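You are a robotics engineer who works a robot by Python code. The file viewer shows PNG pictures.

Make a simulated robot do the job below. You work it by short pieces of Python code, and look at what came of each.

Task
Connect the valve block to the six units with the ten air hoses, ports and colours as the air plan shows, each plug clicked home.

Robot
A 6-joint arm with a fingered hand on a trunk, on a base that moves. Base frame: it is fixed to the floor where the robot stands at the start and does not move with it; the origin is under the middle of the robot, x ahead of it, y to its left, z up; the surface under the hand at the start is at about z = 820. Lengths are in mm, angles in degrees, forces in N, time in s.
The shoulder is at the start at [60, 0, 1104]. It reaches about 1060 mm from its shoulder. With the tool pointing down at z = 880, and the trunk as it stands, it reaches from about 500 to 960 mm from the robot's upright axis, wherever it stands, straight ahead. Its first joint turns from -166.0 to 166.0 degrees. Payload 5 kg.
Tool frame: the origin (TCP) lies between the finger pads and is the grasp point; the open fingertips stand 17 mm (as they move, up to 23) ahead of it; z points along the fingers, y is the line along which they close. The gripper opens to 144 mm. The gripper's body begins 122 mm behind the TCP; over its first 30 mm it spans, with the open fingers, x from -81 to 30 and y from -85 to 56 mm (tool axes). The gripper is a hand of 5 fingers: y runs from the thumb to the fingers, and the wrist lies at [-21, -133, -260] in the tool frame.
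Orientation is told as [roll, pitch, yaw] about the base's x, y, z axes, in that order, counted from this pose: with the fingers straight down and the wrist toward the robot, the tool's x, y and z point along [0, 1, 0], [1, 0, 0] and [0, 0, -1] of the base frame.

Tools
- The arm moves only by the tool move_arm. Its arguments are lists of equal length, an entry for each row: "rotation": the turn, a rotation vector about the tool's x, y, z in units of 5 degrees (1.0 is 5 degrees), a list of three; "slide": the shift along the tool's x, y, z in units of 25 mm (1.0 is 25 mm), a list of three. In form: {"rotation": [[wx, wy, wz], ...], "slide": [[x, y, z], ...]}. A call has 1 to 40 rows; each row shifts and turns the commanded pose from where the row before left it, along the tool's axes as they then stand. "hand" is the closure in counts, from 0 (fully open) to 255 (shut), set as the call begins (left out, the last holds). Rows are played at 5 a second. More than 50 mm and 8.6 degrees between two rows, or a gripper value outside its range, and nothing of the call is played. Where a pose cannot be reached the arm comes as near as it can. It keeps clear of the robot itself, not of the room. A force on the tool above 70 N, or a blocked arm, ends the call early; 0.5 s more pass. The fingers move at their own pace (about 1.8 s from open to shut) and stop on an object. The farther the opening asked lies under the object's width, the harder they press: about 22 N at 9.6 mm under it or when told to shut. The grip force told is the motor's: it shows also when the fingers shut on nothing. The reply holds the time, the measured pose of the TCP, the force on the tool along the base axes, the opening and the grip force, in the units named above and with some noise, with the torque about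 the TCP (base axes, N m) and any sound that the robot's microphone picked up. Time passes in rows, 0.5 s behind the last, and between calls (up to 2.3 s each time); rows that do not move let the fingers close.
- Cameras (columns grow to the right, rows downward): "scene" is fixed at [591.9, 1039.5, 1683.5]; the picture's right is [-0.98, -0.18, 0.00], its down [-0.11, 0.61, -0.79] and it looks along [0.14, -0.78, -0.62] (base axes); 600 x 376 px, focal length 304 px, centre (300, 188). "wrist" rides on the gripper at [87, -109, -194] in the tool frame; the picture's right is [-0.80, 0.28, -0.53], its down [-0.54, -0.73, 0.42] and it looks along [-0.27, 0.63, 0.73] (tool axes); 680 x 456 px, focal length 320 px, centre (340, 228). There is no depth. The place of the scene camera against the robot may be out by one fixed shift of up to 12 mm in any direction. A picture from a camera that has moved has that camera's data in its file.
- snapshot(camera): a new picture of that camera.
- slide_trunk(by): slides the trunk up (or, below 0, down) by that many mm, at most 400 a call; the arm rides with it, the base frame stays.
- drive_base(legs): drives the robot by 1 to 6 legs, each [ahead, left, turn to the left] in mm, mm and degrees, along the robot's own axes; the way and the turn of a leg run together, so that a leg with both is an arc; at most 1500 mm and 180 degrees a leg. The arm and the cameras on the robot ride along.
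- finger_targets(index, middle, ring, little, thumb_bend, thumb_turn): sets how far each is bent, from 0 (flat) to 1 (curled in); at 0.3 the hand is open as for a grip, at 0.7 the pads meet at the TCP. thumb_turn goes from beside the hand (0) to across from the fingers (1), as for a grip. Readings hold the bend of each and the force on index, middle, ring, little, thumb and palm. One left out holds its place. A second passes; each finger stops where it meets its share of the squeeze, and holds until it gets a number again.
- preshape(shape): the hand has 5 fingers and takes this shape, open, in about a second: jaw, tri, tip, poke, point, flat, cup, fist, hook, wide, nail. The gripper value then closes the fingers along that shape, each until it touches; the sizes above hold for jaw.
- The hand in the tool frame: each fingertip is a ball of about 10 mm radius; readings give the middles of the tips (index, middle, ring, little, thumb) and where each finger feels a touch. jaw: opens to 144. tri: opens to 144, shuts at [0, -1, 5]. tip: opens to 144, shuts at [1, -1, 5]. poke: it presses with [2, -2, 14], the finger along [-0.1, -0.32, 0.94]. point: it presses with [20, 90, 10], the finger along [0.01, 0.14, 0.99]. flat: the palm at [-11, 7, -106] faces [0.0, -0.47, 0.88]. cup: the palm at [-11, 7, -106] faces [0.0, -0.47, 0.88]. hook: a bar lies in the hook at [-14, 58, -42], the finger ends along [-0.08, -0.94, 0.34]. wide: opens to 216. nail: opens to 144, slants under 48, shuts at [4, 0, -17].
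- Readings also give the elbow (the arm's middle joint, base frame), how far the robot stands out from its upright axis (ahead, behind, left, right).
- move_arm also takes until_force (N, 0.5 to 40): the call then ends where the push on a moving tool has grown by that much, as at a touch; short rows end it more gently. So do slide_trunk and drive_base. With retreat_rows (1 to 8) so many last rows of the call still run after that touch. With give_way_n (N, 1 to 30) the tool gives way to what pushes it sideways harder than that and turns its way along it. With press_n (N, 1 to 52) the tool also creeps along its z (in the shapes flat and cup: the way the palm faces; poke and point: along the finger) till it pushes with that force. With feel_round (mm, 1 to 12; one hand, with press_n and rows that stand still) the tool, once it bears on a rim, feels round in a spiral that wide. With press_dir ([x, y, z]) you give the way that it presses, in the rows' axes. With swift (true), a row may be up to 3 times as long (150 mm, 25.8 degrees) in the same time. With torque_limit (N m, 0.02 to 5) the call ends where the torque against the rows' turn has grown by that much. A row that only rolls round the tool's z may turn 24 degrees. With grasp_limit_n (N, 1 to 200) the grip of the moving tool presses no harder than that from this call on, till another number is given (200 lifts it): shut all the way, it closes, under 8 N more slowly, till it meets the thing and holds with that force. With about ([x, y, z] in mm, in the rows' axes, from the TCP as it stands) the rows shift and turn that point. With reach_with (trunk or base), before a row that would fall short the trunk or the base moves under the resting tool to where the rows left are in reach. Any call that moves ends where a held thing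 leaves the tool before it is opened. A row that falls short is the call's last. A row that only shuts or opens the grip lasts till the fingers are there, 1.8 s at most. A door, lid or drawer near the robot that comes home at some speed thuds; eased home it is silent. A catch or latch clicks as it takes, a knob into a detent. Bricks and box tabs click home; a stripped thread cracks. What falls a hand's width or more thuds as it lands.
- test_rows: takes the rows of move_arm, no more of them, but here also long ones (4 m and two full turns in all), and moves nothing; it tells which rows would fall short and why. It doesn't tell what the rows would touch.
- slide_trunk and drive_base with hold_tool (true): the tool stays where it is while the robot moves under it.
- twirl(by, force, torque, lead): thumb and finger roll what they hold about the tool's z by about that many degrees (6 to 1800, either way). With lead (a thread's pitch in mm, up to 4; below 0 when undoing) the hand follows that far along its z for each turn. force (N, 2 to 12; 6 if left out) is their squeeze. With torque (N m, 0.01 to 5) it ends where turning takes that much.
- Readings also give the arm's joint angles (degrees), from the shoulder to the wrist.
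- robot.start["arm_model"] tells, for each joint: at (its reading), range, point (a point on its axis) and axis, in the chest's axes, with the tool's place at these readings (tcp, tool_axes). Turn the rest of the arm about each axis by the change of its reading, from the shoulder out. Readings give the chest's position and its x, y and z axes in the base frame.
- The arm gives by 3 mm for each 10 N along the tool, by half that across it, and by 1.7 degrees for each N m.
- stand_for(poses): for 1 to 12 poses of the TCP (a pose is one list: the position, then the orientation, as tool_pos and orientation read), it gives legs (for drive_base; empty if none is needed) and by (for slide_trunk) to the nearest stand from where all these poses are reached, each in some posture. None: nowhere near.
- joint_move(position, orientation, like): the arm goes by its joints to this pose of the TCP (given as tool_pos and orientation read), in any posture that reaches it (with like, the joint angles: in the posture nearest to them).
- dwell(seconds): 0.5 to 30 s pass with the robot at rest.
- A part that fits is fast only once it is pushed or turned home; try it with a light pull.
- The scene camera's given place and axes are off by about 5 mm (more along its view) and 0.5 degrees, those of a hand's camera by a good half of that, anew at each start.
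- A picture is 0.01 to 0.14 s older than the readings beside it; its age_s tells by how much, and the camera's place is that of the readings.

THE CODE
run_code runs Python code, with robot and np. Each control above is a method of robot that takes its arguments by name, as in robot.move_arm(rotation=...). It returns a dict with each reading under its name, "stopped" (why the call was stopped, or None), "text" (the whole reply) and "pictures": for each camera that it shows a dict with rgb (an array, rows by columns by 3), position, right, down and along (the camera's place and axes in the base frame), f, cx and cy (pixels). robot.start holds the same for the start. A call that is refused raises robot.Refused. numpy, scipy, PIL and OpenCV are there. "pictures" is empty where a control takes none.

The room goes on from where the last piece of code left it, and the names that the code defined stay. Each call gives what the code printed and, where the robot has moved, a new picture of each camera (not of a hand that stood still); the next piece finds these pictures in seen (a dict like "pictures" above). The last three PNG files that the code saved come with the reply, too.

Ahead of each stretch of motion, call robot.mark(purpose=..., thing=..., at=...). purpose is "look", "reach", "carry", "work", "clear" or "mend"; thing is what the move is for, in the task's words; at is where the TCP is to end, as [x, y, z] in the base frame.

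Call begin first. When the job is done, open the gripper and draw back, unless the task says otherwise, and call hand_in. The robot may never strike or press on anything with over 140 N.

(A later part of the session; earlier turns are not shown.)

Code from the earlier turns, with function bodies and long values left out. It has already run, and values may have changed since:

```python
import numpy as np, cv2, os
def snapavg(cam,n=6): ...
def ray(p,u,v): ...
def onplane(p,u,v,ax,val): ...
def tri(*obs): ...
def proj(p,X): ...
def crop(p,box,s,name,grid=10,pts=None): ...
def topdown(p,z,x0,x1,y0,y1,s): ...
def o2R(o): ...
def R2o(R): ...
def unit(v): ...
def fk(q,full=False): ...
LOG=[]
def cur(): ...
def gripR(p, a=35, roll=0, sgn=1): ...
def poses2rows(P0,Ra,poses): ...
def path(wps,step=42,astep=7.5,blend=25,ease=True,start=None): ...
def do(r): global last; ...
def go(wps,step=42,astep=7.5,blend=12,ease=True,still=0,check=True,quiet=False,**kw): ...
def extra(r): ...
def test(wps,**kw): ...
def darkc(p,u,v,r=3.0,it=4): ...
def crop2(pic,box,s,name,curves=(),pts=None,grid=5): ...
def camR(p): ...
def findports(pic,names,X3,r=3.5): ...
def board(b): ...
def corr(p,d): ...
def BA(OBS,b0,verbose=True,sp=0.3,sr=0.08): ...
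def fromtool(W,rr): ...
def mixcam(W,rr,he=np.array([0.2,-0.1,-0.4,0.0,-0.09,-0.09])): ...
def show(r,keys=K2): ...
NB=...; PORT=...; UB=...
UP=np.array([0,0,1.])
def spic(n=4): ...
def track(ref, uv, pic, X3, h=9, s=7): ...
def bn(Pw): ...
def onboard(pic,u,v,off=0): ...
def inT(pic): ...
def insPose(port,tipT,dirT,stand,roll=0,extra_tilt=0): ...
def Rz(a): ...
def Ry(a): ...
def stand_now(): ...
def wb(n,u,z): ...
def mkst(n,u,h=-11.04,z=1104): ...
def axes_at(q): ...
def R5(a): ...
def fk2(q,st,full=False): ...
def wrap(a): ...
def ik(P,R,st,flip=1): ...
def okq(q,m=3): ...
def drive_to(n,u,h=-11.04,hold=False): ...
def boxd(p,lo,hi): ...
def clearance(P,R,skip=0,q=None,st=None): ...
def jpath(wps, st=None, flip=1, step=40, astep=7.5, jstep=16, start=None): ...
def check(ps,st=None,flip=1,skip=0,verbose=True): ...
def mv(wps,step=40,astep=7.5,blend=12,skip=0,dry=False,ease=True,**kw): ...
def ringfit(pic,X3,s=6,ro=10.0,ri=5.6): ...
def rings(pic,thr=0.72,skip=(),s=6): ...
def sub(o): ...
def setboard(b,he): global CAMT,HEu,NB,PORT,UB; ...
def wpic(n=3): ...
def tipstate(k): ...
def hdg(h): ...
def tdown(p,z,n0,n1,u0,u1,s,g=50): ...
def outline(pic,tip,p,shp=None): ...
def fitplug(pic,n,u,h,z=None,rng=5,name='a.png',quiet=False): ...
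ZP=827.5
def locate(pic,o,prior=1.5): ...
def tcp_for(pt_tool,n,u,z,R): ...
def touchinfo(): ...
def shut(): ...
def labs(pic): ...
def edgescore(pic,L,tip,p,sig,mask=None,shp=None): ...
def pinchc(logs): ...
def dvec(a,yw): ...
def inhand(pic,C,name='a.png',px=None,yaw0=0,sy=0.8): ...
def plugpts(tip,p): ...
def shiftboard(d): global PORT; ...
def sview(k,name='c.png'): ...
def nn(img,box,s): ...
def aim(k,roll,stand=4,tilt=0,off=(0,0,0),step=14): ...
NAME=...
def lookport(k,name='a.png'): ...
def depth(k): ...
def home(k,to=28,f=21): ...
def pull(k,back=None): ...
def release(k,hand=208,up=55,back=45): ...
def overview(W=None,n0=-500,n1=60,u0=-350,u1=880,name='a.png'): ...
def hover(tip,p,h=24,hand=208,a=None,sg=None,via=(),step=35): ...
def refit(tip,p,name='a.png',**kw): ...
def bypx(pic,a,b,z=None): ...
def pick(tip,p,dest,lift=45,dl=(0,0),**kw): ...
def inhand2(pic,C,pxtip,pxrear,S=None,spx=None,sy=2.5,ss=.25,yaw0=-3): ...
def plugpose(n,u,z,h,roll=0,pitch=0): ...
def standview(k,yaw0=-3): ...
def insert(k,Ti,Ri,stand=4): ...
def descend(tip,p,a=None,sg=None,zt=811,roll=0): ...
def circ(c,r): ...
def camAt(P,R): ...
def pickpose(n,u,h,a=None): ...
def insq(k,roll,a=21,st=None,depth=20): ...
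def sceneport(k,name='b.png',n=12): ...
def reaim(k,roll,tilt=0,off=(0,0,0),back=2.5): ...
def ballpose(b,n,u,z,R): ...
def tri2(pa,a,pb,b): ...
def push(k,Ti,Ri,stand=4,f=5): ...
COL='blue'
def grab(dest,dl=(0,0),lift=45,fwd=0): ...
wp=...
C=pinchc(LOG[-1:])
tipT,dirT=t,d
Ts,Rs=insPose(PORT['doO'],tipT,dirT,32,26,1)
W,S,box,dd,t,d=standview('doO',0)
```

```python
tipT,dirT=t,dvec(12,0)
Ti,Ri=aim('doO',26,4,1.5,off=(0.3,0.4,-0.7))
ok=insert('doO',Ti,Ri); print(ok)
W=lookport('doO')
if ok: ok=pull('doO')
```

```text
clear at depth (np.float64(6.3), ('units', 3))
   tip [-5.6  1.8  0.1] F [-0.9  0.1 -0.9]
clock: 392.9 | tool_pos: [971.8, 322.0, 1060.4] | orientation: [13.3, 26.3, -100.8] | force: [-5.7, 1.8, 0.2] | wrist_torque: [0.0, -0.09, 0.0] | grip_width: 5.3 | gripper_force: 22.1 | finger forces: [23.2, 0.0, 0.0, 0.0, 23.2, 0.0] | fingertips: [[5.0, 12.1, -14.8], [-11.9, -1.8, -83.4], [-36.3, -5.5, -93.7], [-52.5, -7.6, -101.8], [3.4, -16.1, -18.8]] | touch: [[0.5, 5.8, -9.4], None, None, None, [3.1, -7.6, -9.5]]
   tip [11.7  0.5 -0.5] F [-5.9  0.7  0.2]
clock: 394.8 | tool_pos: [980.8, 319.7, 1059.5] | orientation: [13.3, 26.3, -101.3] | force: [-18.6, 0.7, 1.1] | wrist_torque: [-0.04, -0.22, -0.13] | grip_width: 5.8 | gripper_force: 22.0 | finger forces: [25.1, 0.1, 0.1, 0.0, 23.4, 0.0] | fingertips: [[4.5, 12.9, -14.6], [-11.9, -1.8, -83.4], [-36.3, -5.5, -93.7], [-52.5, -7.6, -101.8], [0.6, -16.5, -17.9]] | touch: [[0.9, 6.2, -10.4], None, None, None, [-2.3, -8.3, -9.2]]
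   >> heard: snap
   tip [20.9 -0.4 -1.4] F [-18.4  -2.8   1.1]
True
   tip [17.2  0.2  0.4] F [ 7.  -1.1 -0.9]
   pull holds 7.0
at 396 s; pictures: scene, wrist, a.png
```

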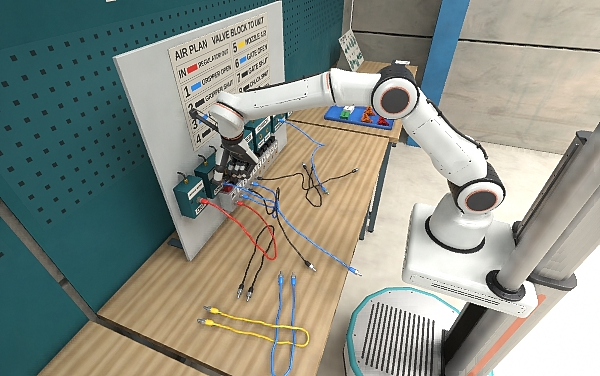

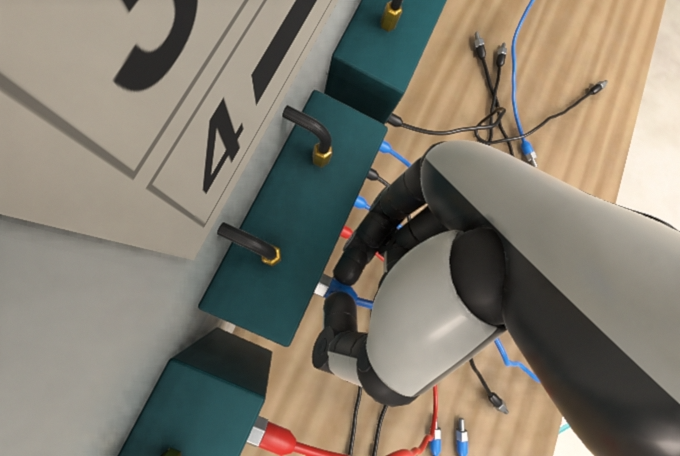

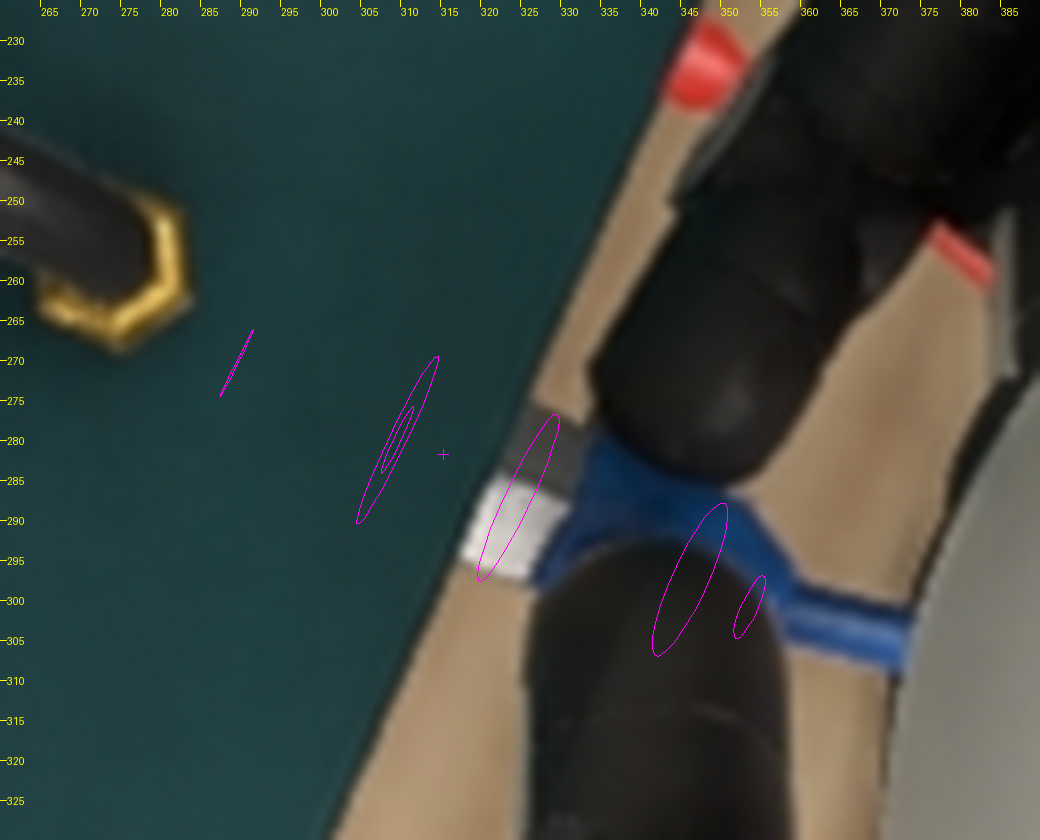

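```python
wp=release('doO',up=50,back=60)
COL='black'
S=spic(4); m=bn(onplane(S,312,266,2,ZP)); tip,p=fitplug(S,m[0],m[1],138,name=None)
T_,R_=pickpose(m[0],m[1],138)
robot.mark(purpose='reach',thing='black hose plug',at=T_.round().tolist())
r=mv(wp+[(wb(-230,430,1120),gripR(hdg(25),12,22),'o'),(wb(-360,400,1040),gripR(hdg(65),8,18),'o')],still=1,quiet=True)
W=wpic(3); crop(W,(200,40,480,340),4,'a.png',grid=20)
S=spic(4); crop(S,(180,130,400,300),5,'b.png',grid=20)
```

```text
open 11.2 [0.0, 0.0, 0.0, 0.0, 0.0, 0.1] [0.5, -0.5, 0.6]
plug middle n,u,heading [-346.5  488.2  152.5] score 12.06
CHECK True 13 rows; qmin [-12. -11.   0.  67. -37.  41.  29.] qmax [ -6.  38.   0. 136. -18.  79.  91.] dq 8.0 clear (np.float64(20.8), ('units', 1)) row 0
at 400 s; pictures: scene, wrist, a.png, b.png
```

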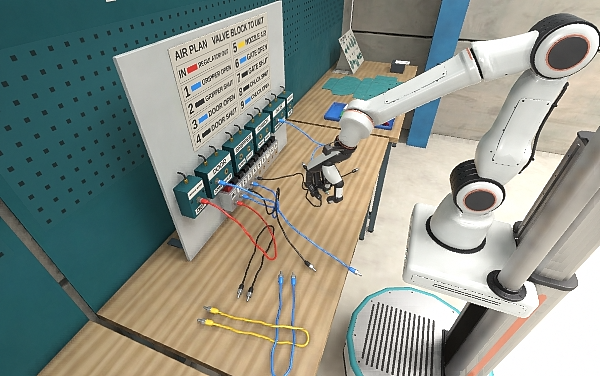

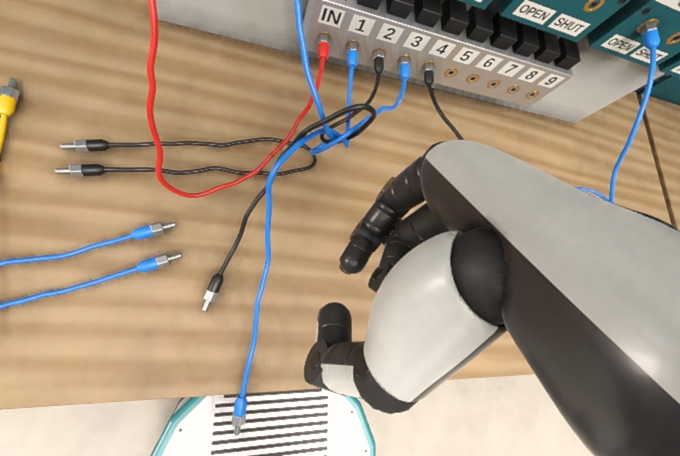

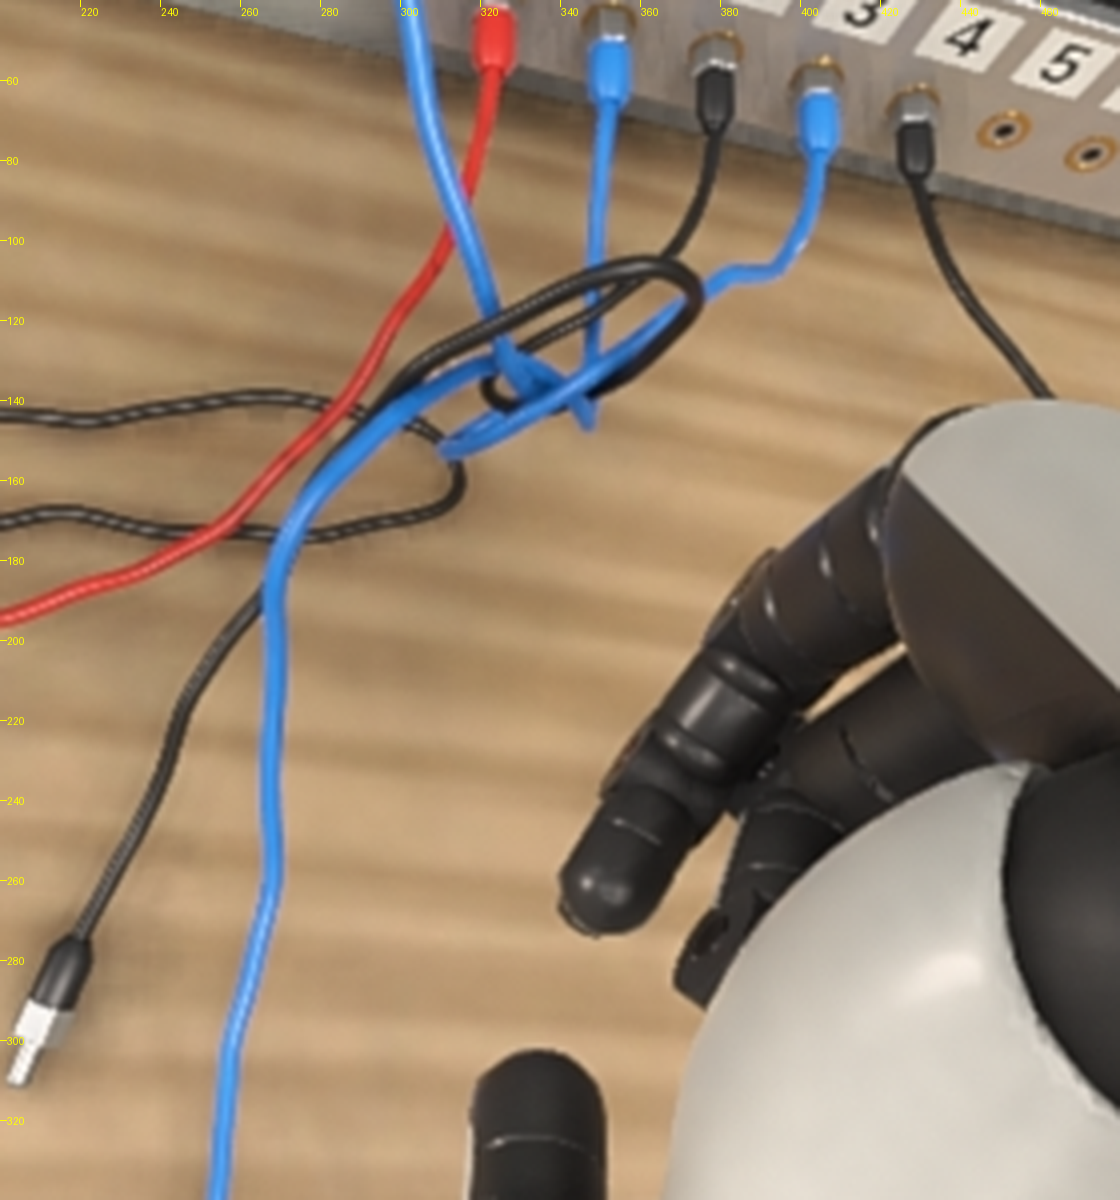

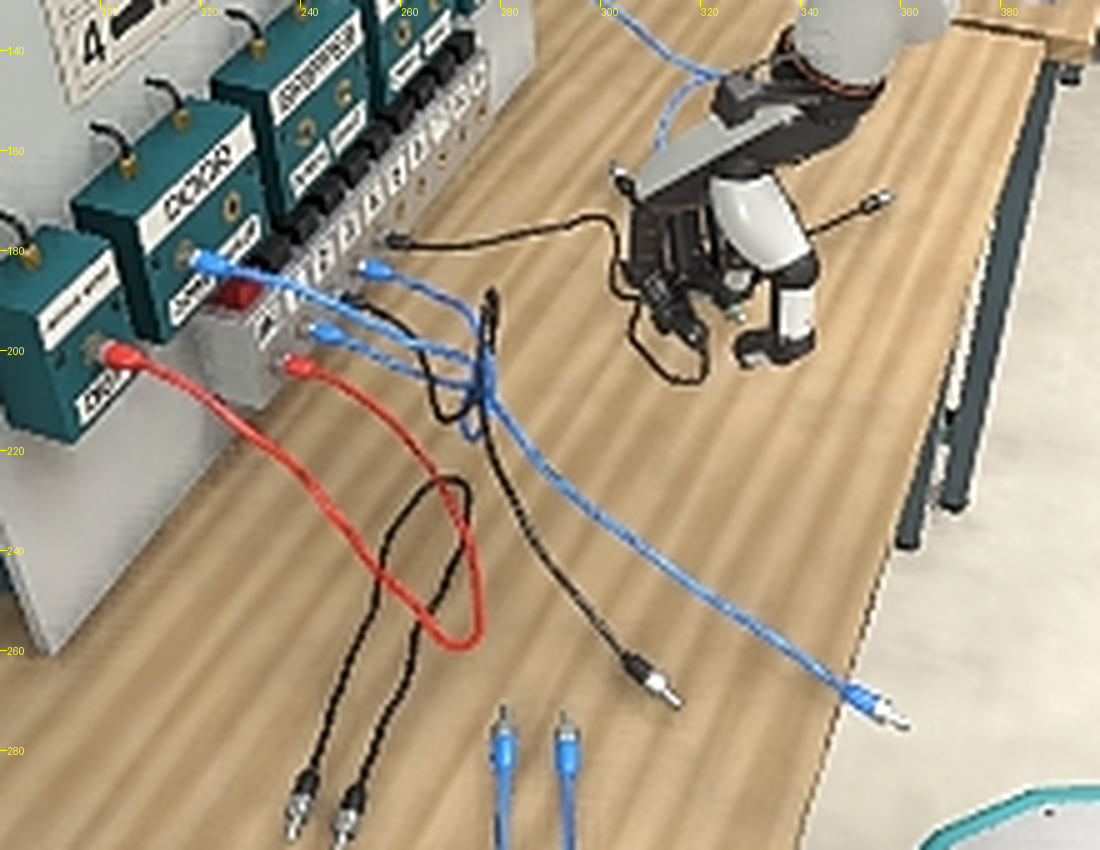

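```python
tip,p=bypx(W['raw'],(204,311),(219.5,274)); 
r=hover(tip,p,via=[(wb(-345,450,960),gripR(hdg(125),18,6),'o')])
W,tip,p=refit(tip,p,rng=7.5)
```

```text
by pixels: middle [-344.1  493.1  827.5] heading 163.4 len 48.3
CHECK True 16 rows; qmin [  -5.   -8.    0.  109.  -14.   42. -127.] qmax [  4.  42.   0. 134.  48.  64.  21.] dq 14.0 clear (np.float64(24.2), ('table', 1)) row 15
plug middle n,u,heading [-344.1  495.3  161.5] score 9.72
at 404 s; pictures: scene, wrist, a.png
```

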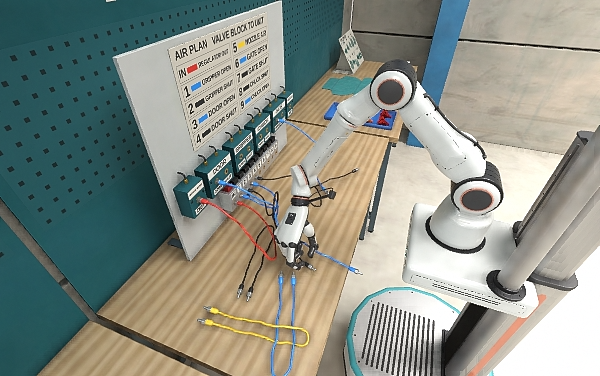

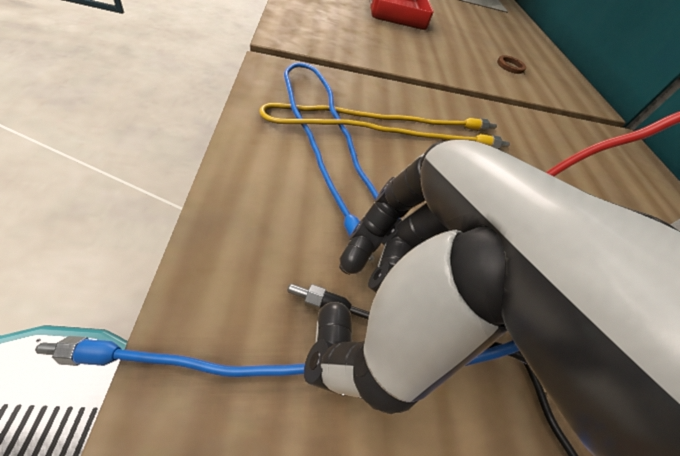

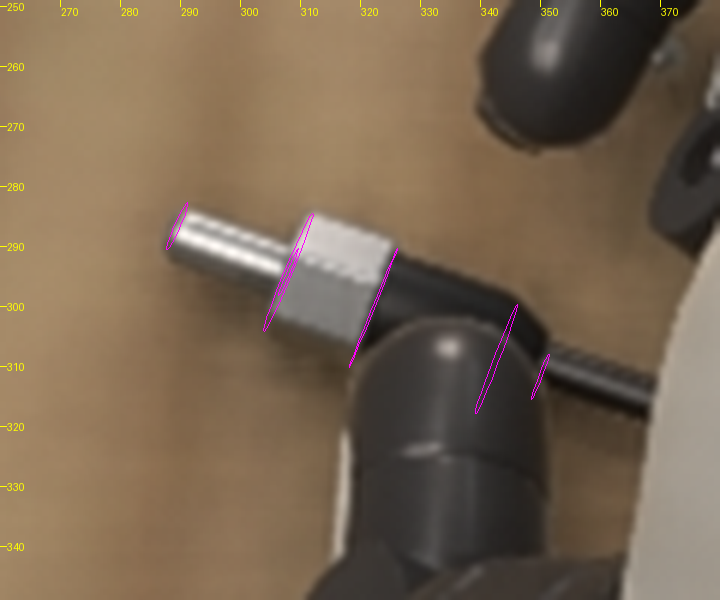

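```python
r=pick(tip,p,'grS',lift=45,dl=(5,-3))
W=wpic(); C=pinchc(LOG[-1:]); t,d=inhand(W,C,yaw0=0 if C[2]>-13 else -2); tipT,dirT=t,d
a0=np.degrees(np.arctan2(d[2],d[0]))
Ts,Rs=insPose(PORT['grS'],tipT,dirT,32,26,max(0,14-a0))
wp=[plugpose(-335,460,990,135,8,18)+('o',),plugpose(-310,380,1090,95,20,18)+('o',),plugpose(-235,290,1120,48,28,14)+('o',),plugpose(-140,240,1095,10,26,8)+('o',),(Ts,Rs,'o')]
print(mv(wp,step=34,astep=8,dry=True))
```

```text
clock: 406.2 | tool_pos: [679.1, 415.8, 815.7] | orientation: [22.1, 0.0, 60.6] | force: [-0.2, 0.2, 1.4] | wrist_torque: [-0.11, -0.02, -0.03] | grip_width: 27.8 | gripper_force: 0.0 | finger forces: [0.0, 0.1, 0.0, 0.0, 0.0, 0.0] | fingertips: [[2.6, 23.2, -15.3], [-12.4, -4.3, -66.9], [-34.2, -9.8, -77.8], [-51.1, -10.8, -88.1], [3.4, -24.1, -17.6]]
   >> stopped in row 4: the force on the tool changed by as much as was asked; the commanded pose now lies on the row's line, as far along as the tool got
   touch at []
clock: 408.6 | tool_pos: [678.8, 415.9, 815.3] | orientation: [21.9, -0.1, 60.5] | force: [-1.2, -0.2, 1.9] | mean force: [-1.06, 0.03, 1.27] | wrist_torque: [-0.05, 0.0, -0.02] | grip_width: 8.5 | gripper_force: 21.8 | finger forces: [14.6, 0.0, 0.0, 0.0, 15.3, 0.0] | fingertips: [[4.9, 12.4, -16.6], [-12.0, -4.5, -81.6], [-35.7, -8.6, -92.9], [-51.9, -7.7, -99.2], [4.3, -17.1, -18.3]] | touch: [[5.4, 6.5, -16.1], None, None, None, [2.9, -9.2, -17.3]]
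   touch at [[-330.0, 500.0, 832.0], None, None, None, [-333.0, 484.0, 832.0]]
clock: 410.1 | tool_pos: [682.1, 411.9, 859.3] | orientation: [22.0, -0.1, 60.6] | force: [0.6, 0.2, 0.3] | wrist_torque: [0.0, 0.01, 0.01] | grip_width: 6.7 | gripper_force: 10.1 | finger forces: [11.0, 0.1, 0.0, 0.1, 10.9, 0.0] | fingertips: [[3.4, 13.0, -15.0], [-11.1, -2.7, -82.7], [-34.8, -6.2, -94.0], [-52.7, -7.3, -100.8], [3.3, -16.3, -16.3]] | touch: [[4.9, 6.9, -14.8], None, None, None, [3.2, -8.6, -16.7]]
in hand: tip [37.  -2.3  3.1] station,angle,yaw,dy,dz [38.  29.5 -2.  -0.   0.2] C [  4.1  -0.8 -15.8] score 7.99 px [290.3 275.7] [360.7 294.7]
CHECK True 24 rows; qmin [   2.    3.    0.   96.  -31.   27. -122.] qmax [ 25.  38.   0. 122.  37.  81. 102.] dq 18.0 clear (np.float64(57.4), ('table', 1)) row 0
True
at 410 s; pictures: scene, wrist, a.png
```

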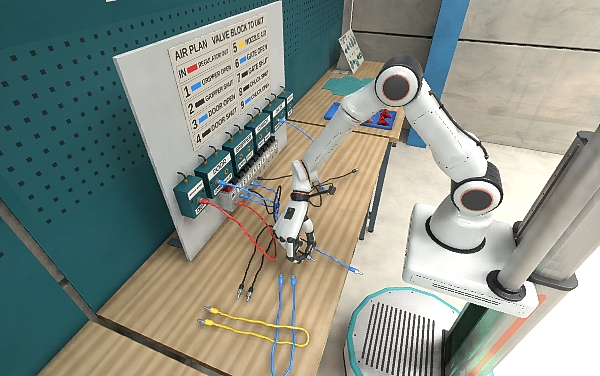

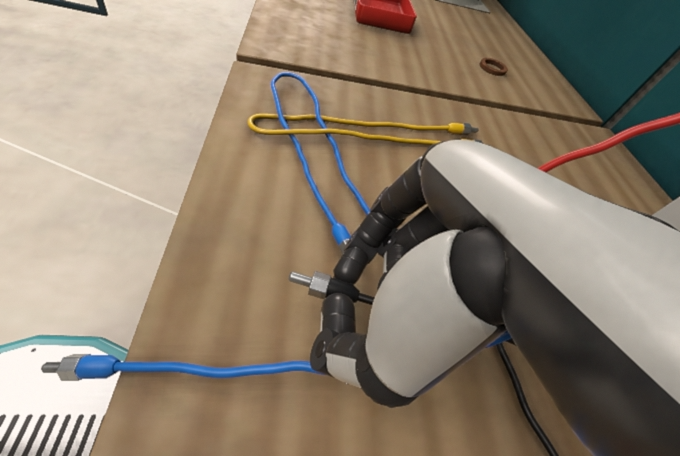

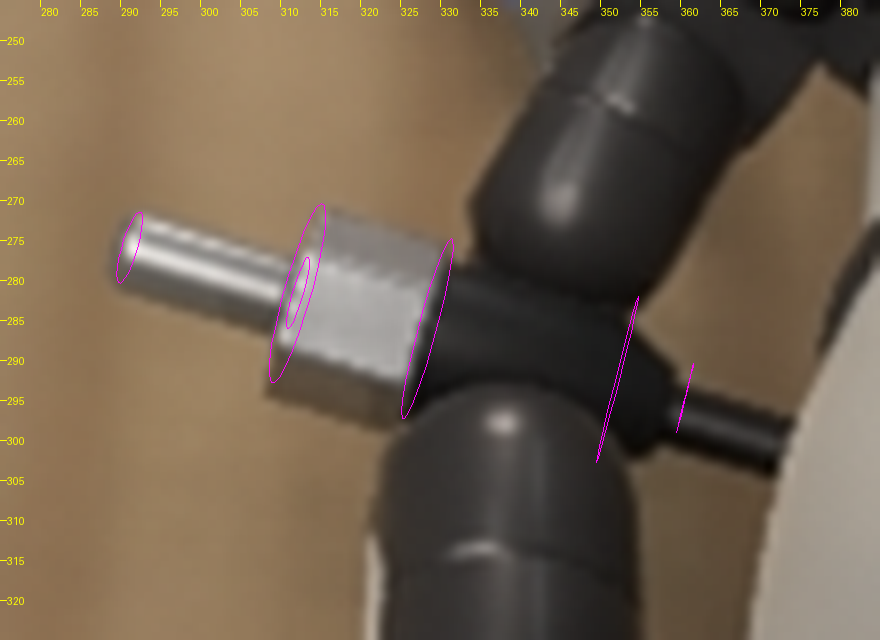

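```python
wp=[plugpose(-335,460,990,135,8,8)+('o',),plugpose(-310,380,1090,95,20,6)+('o',),plugpose(-235,290,1120,48,30,4)+('o',),plugpose(-140,240,1095,10,26,0)+('o',),(Ts,Rs,'o')]
r=mv(wp,step=32,astep=7.5,still=1)
W,S,box,dd,t,d=standview('grS',-2)
```

```text
CHECK True 25 rows; qmin [   2.    3.    0.   96.  -31.   38. -121.] qmax [ 20.  37.   0. 122.  37.  71. 102.] dq 15.0 clear (np.float64(58.1), ('units', 1)) row 24
clock: 415.9 | tool_pos: [892.8, 114.6, 1055.6] | orientation: [28.8, 25.9, -103.3] | force: [0.6, -0.4, -0.5] | wrist_torque: [-0.01, -0.02, 0.0] | grip_width: 6.7 | gripper_force: 10.1 | finger forces: [16.0, 0.0, 0.0, 0.0, 15.9, 0.0] | fingertips: [[6.1, 13.3, -15.1], [-11.2, -2.8, -83.5], [-34.8, -6.2, -94.0], [-52.7, -7.3, -100.8], [1.6, -16.8, -18.2]] | touch: [[5.0, 5.7, -16.7], None, None, None, [2.5, -8.9, -16.9]]
    v5 [ 0.2 -0.2] 0.75    v6 [ 0.2 -0.2] 0.74    v7 [ 0.  -0.2] 0.73    v8 [ 0.2 -0.2] 0.67    grO [0. 0.] 0.88    grS [ 0.2 -0.5] 0.84    chO [ 0.2 -0.5] 0.82    chS [ 0.2 -0.8] 0.78
board offset [-0.3 -0.2  0.6]
in hand: tip [30.6 -3.2 25.4] station,angle,yaw,dy,dz [50.  57.7 -1.8  0.1 -0.1] C [  3.8  -1.6 -16.8] score 7.05 px [284.5 290.1] [344.5 290.1]
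scene box (242, 147, 272, 163) x25; model tip at [304. 217.]
at 416 s; pictures: scene, wrist, a.png, b.png
```

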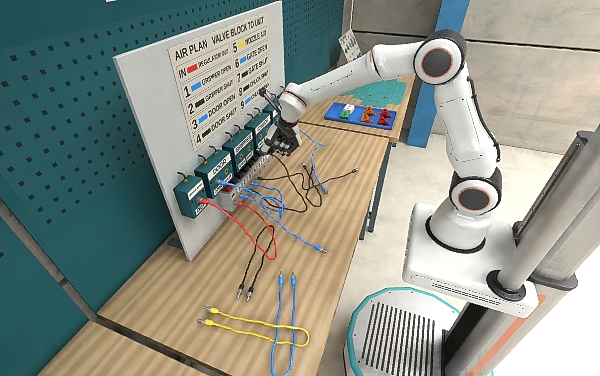

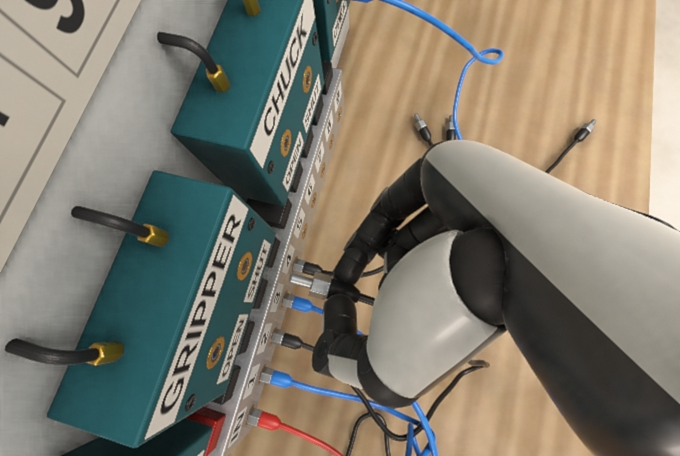

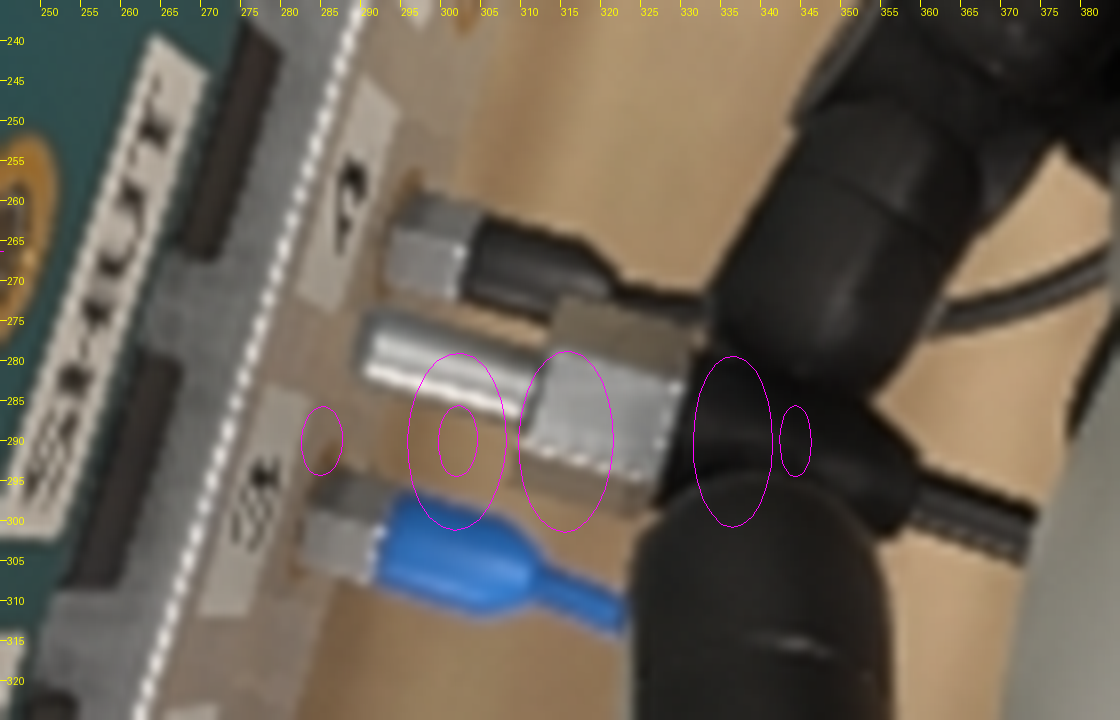

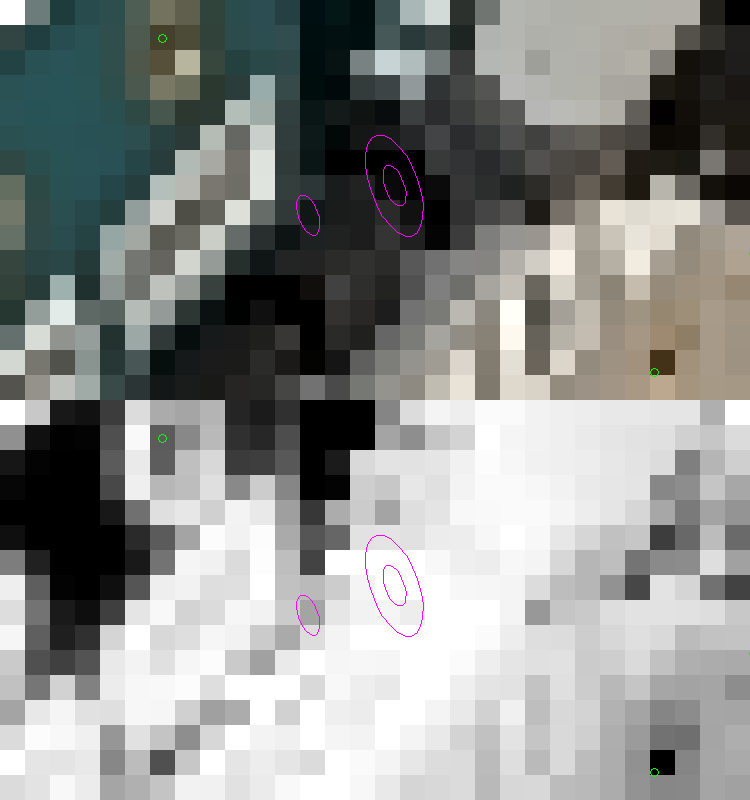

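```python
C=pinchc(LOG[-1:])
t,d=inhand2(W,C,np.array([290.3,278.0]),np.array([359.5,296.7]),yaw0=-2)
t,d=inhand2(W,C,np.array([290.3,278.0]),np.array([359.5,296.7]),S,[(257.6,149.65)],yaw0=-2,ss=.3)
tipT,dirT=t,d
crop2(inT(W),(235,235,385,325),8,'a.png',plugpts(t,d)+[ (W['R'].T@(circ(PORT['grS'],r_)-W['P']).T).T for r_ in(10,3.3)],grid=5)
S=sceneport('grS')
```

```text
in hand: tip [36.  -3.3  3.9] station,angle,yaw,dy,dz [38.4 31.1 -1.6 -0.6  1.1] res [-0.  -0.1  0.6 -0.4  0.1 -0.9  0.9]
in hand: tip [37.1 -5.4 -0. ] station,angle,yaw,dy,dz [37.4 25.7 -4.7 -0.7  0.7] res [-0.1 -0.3  1.2 -0.2 -1.1 -1.   0.5 -0.7]
at 416 s; pictures: a.png, b.png
```

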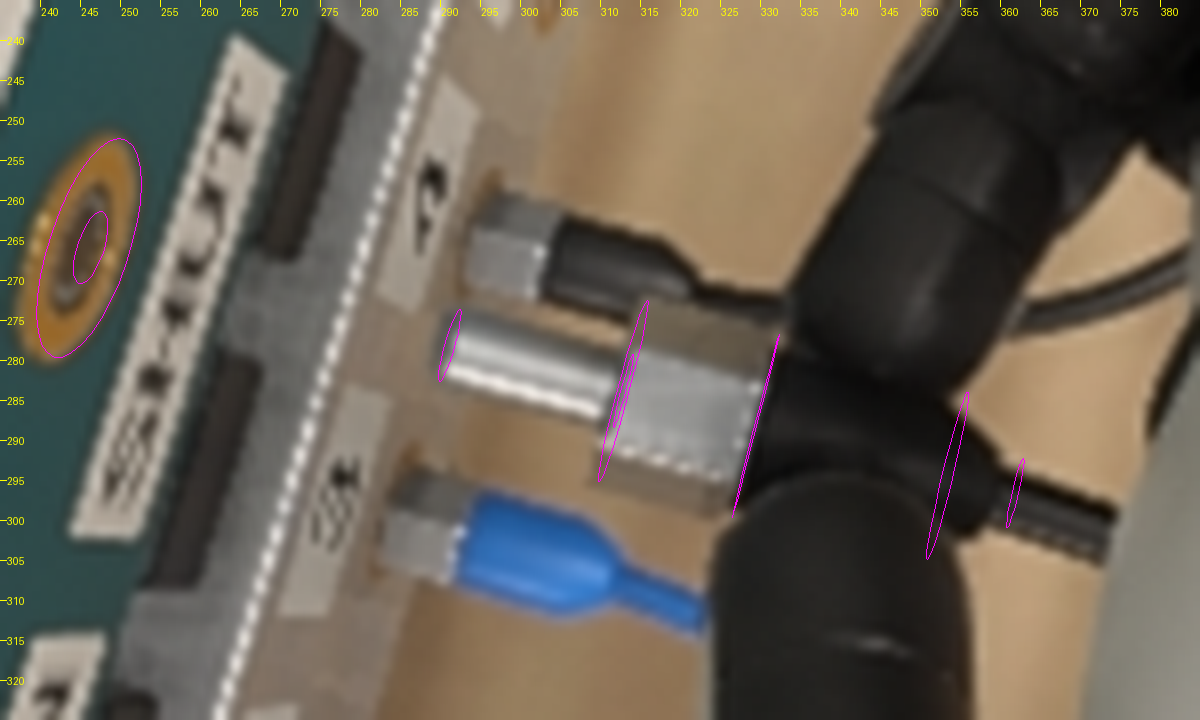

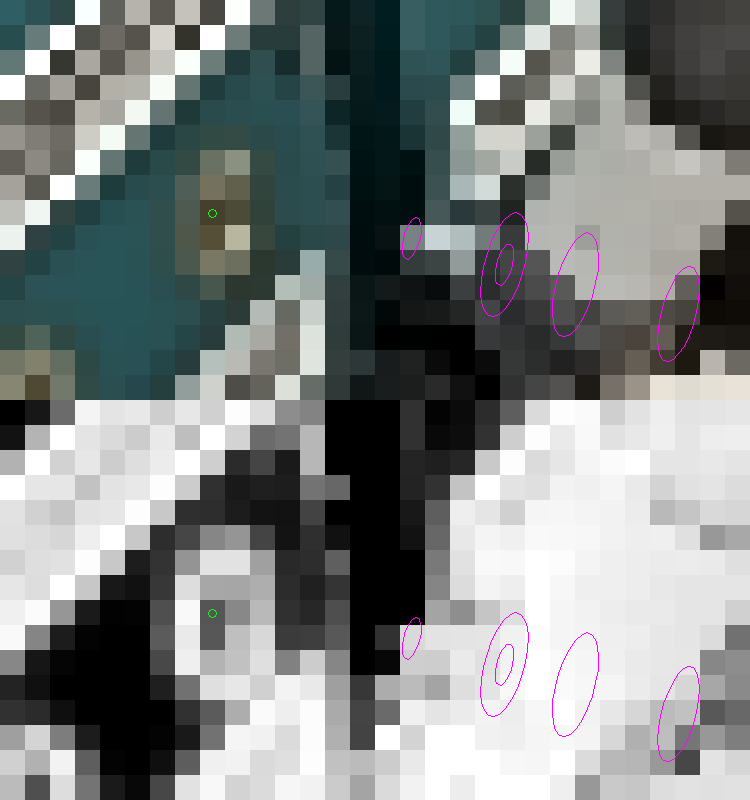

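```python
tipT=np.array([36.9,-5.0,0.7]); dirT=dvec(26.7,-4.1)
Ti,Ri=aim('grS',26,4,0,off=(0,-0.1,-0.2))
r=push('grS',Ti,Ri,4,5)
W=lookport('grS')
```

```text
clear at depth (np.float64(3.7), ('units', 3))
   tip [-2.3 -1.   1.7] F [-0.6  1.  -0.1]
clock: 419.1 | tool_pos: [929.3, 105.9, 1052.4] | orientation: [24.7, 26.1, -105.4] | force: [-0.3, -0.9, 0.9] | wrist_torque: [-0.02, 0.03, 0.0] | grip_width: 6.4 | gripper_force: 15.7 | finger forces: [16.0, 0.0, 0.1, 0.0, 15.9, 0.0] | fingertips: [[4.3, 12.8, -15.2], [-11.3, -2.3, -83.6], [-34.8, -6.2, -94.0], [-52.7, -7.3, -100.8], [0.6, -18.2, -17.0]] | touch: [[4.4, 5.3, -15.8], None, None, None, [2.0, -9.4, -16.3]]
   >> stopped in row 5: the force on the tool changed by as much as was asked; the commanded pose now lies on the row's line, as far along as the tool got
   tip [ 4.9 -1.6 -2.8] F [-0.1 -0.9  0.9]
at 419 s; pictures: scene, wrist, a.png
```

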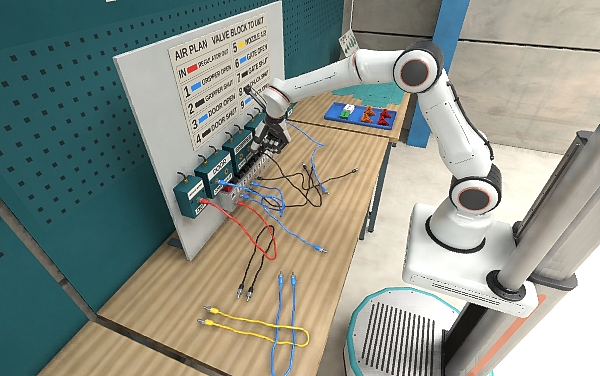

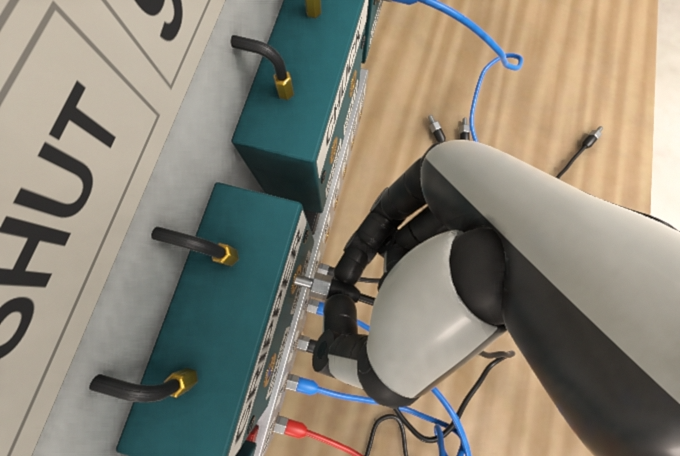

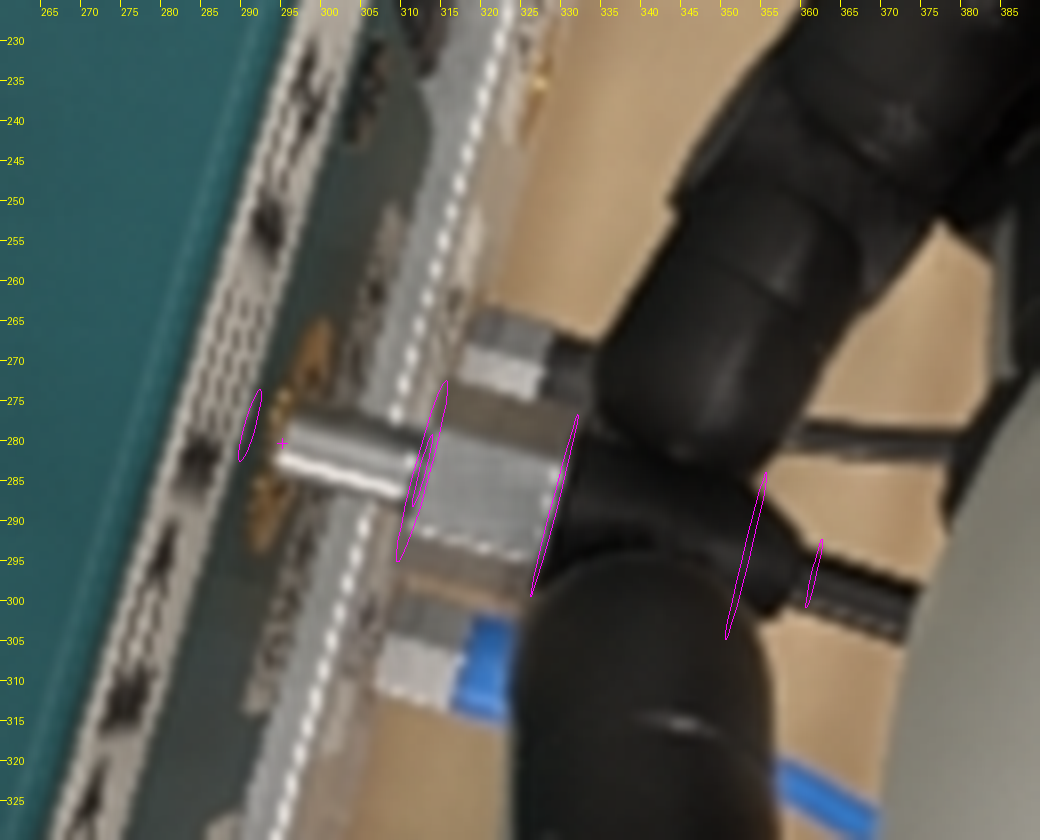

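```python
P,R=cur()
r=go([(P+2.0*UP+1.1*UB,R),(P+2.0*UP+1.1*UB+8*NB,R)],step=2.5,blend=0,ease=False,until_force=8,still=1); tipstate('grS')
W=lookport('grS')
```

```text
clock: 420.9 | tool_pos: [933.5, 107.3, 1055.4] | orientation: [24.3, 26.2, -105.7] | force: [3.2, -0.2, -0.4] | wrist_torque: [0.0, -0.11, 0.02] | grip_width: 5.2 | gripper_force: 22.3 | finger forces: [22.1, 0.0, 0.1, 0.1, 22.7, 0.1] | fingertips: [[4.7, 13.2, -15.0], [-11.3, -2.3, -83.6], [-34.8, -6.2, -94.0], [-52.7, -7.3, -100.8], [-0.1, -16.3, -18.1]] | touch: [[5.4, 6.8, -15.8], None, None, None, [1.1, -8.1, -16.7]]
   >> stopped in row 6: the force on the tool changed by as much as was asked; the commanded pose now lies on the row's line, as far along as the tool got
   tip [ 8.8  0.4 -0. ] F [ 3.2  0.4 -0.4]
at 421 s; pictures: scene, wrist, a.png
```

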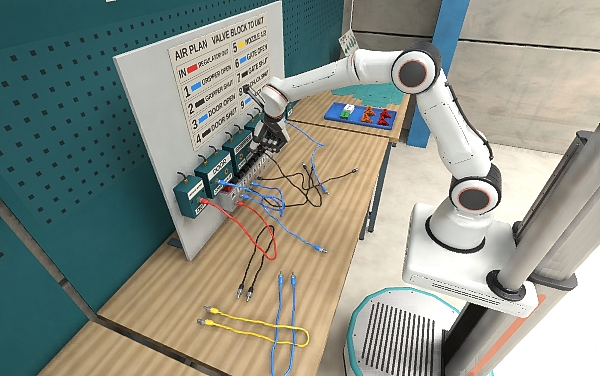

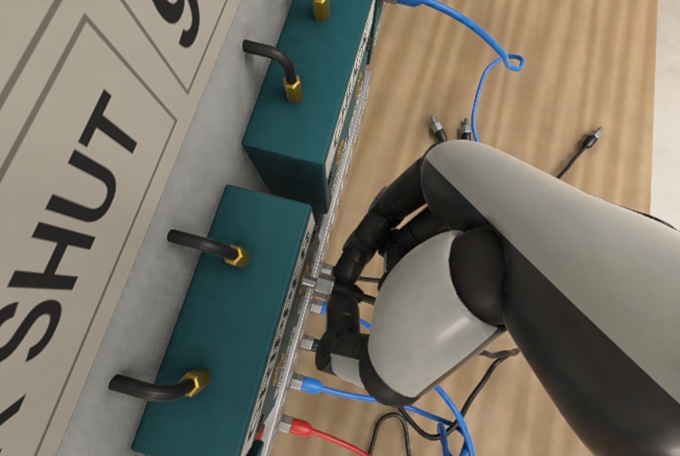

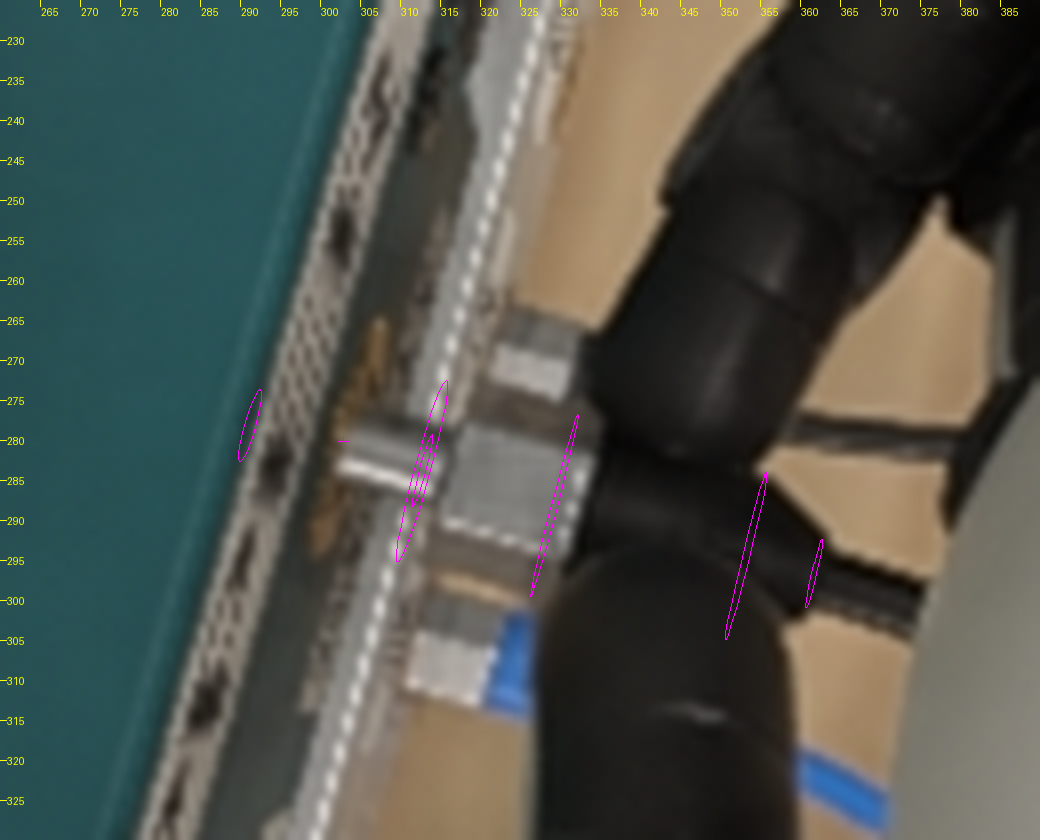

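```python
ok=home('grS',to=30,f=26); print(ok)
W=lookport('grS')
if ok: ok=pull('grS')
```

```text
clock: 423.6 | tool_pos: [948.1, 103.6, 1055.7] | orientation: [24.4, 26.3, -105.9] | force: [-20.4, 4.0, 2.4] | wrist_torque: [-0.03, -0.25, -0.17] | grip_width: 6.6 | gripper_force: 21.5 | finger forces: [22.1, 0.1, 0.0, 0.0, 23.0, 0.0] | fingertips: [[4.6, 11.9, -15.8], [-11.3, -2.3, -83.6], [-34.8, -6.2, -94.0], [-52.7, -7.3, -100.8], [-0.8, -15.9, -18.6]] | touch: [[5.0, 5.8, -15.1], None, None, None, [1.8, -9.2, -14.5]]
   >> heard: snap
   tip [23.8 -0.6  0.3] F [-20.8   0.1   2.4]
True
   tip [21.3 -1.3 -1.1] F [ 5.6 -1.   1. ]
   pull holds 5.6
at 425 s; pictures: scene, wrist, a.png
```

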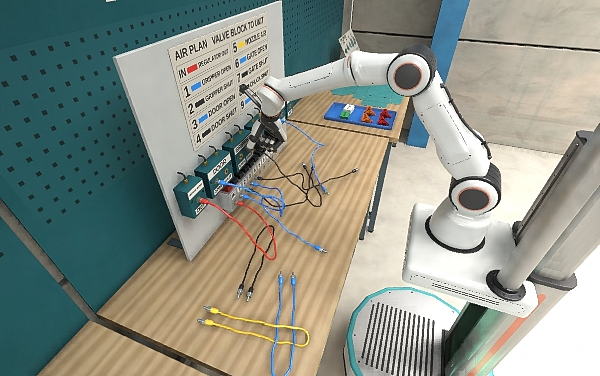

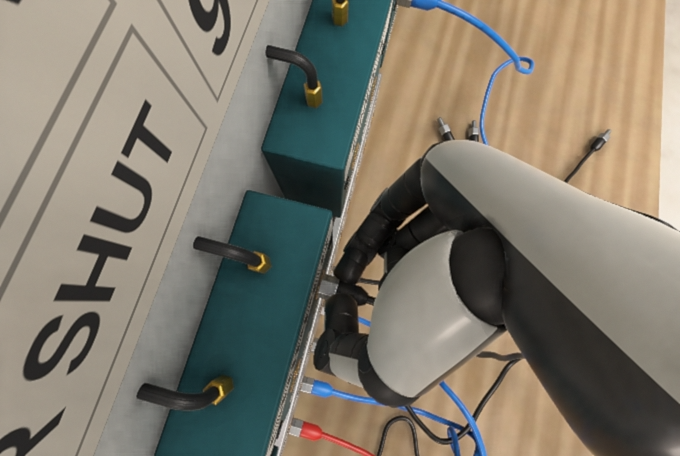

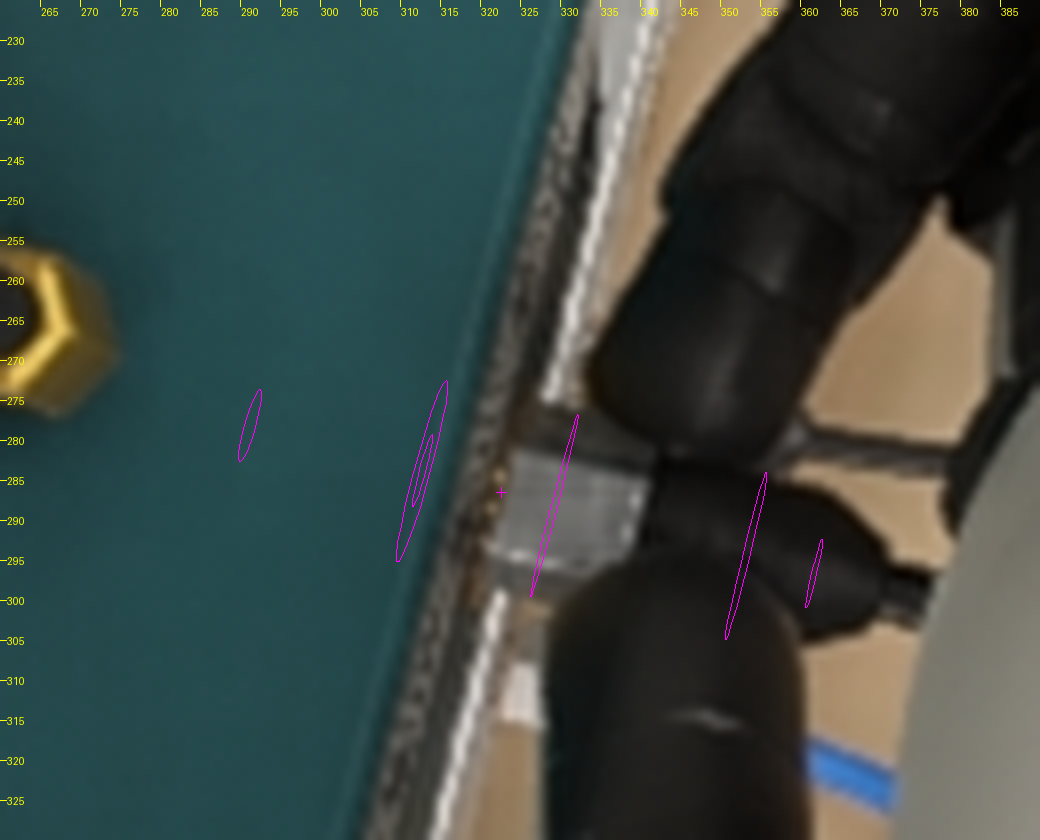

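```python
wp=release('grS',up=50,back=60)
COL='blue'
S=spic(6); tip,p=bypx(S,(328,252.5),(313.5,246)); m=bn(tip-26*p); tip,p=fitplug(S,m[0],m[1],np.degrees(np.arctan2(p@UB,p@NB)),name='b.png',rng=7.5)
m=bn(tip-26*p); T_,R_=pickpose(m[0],m[1],165)
robot.mark(purpose='reach',thing='blue hose plug',at=T_.round().tolist())
r=mv(wp+[(wb(-250,250,1130),gripR(hdg(25),14,24),'o'),(wb(-380,320,1030),gripR(hdg(85),10,16),'o')],still=1,quiet=True)
W=wpic(3); crop(W,(160,20,520,400),3,'a.png',grid=20)
```

```text
open 27.8 [0.1, 0.1, 0.1, 0.1, 0.0, 0.1] [0.2, -0.9, 1.0]
by pixels: middle [-358.4  406.4  827.5] heading 170.3 len 58.4
plug middle n,u,heading [-349.4  404.4  164.9] score 14.69
CHECK True 17 rows; qmin [  7. -11.   0.  81. -31.  39. -29.] qmax [ 15.  31.   0. 139.  10.  58.  95.] dq 10.0 clear (np.float64(14.2), ('units', 1)) row 0
at 432 s; pictures: scene, wrist, b.png, a.png
```

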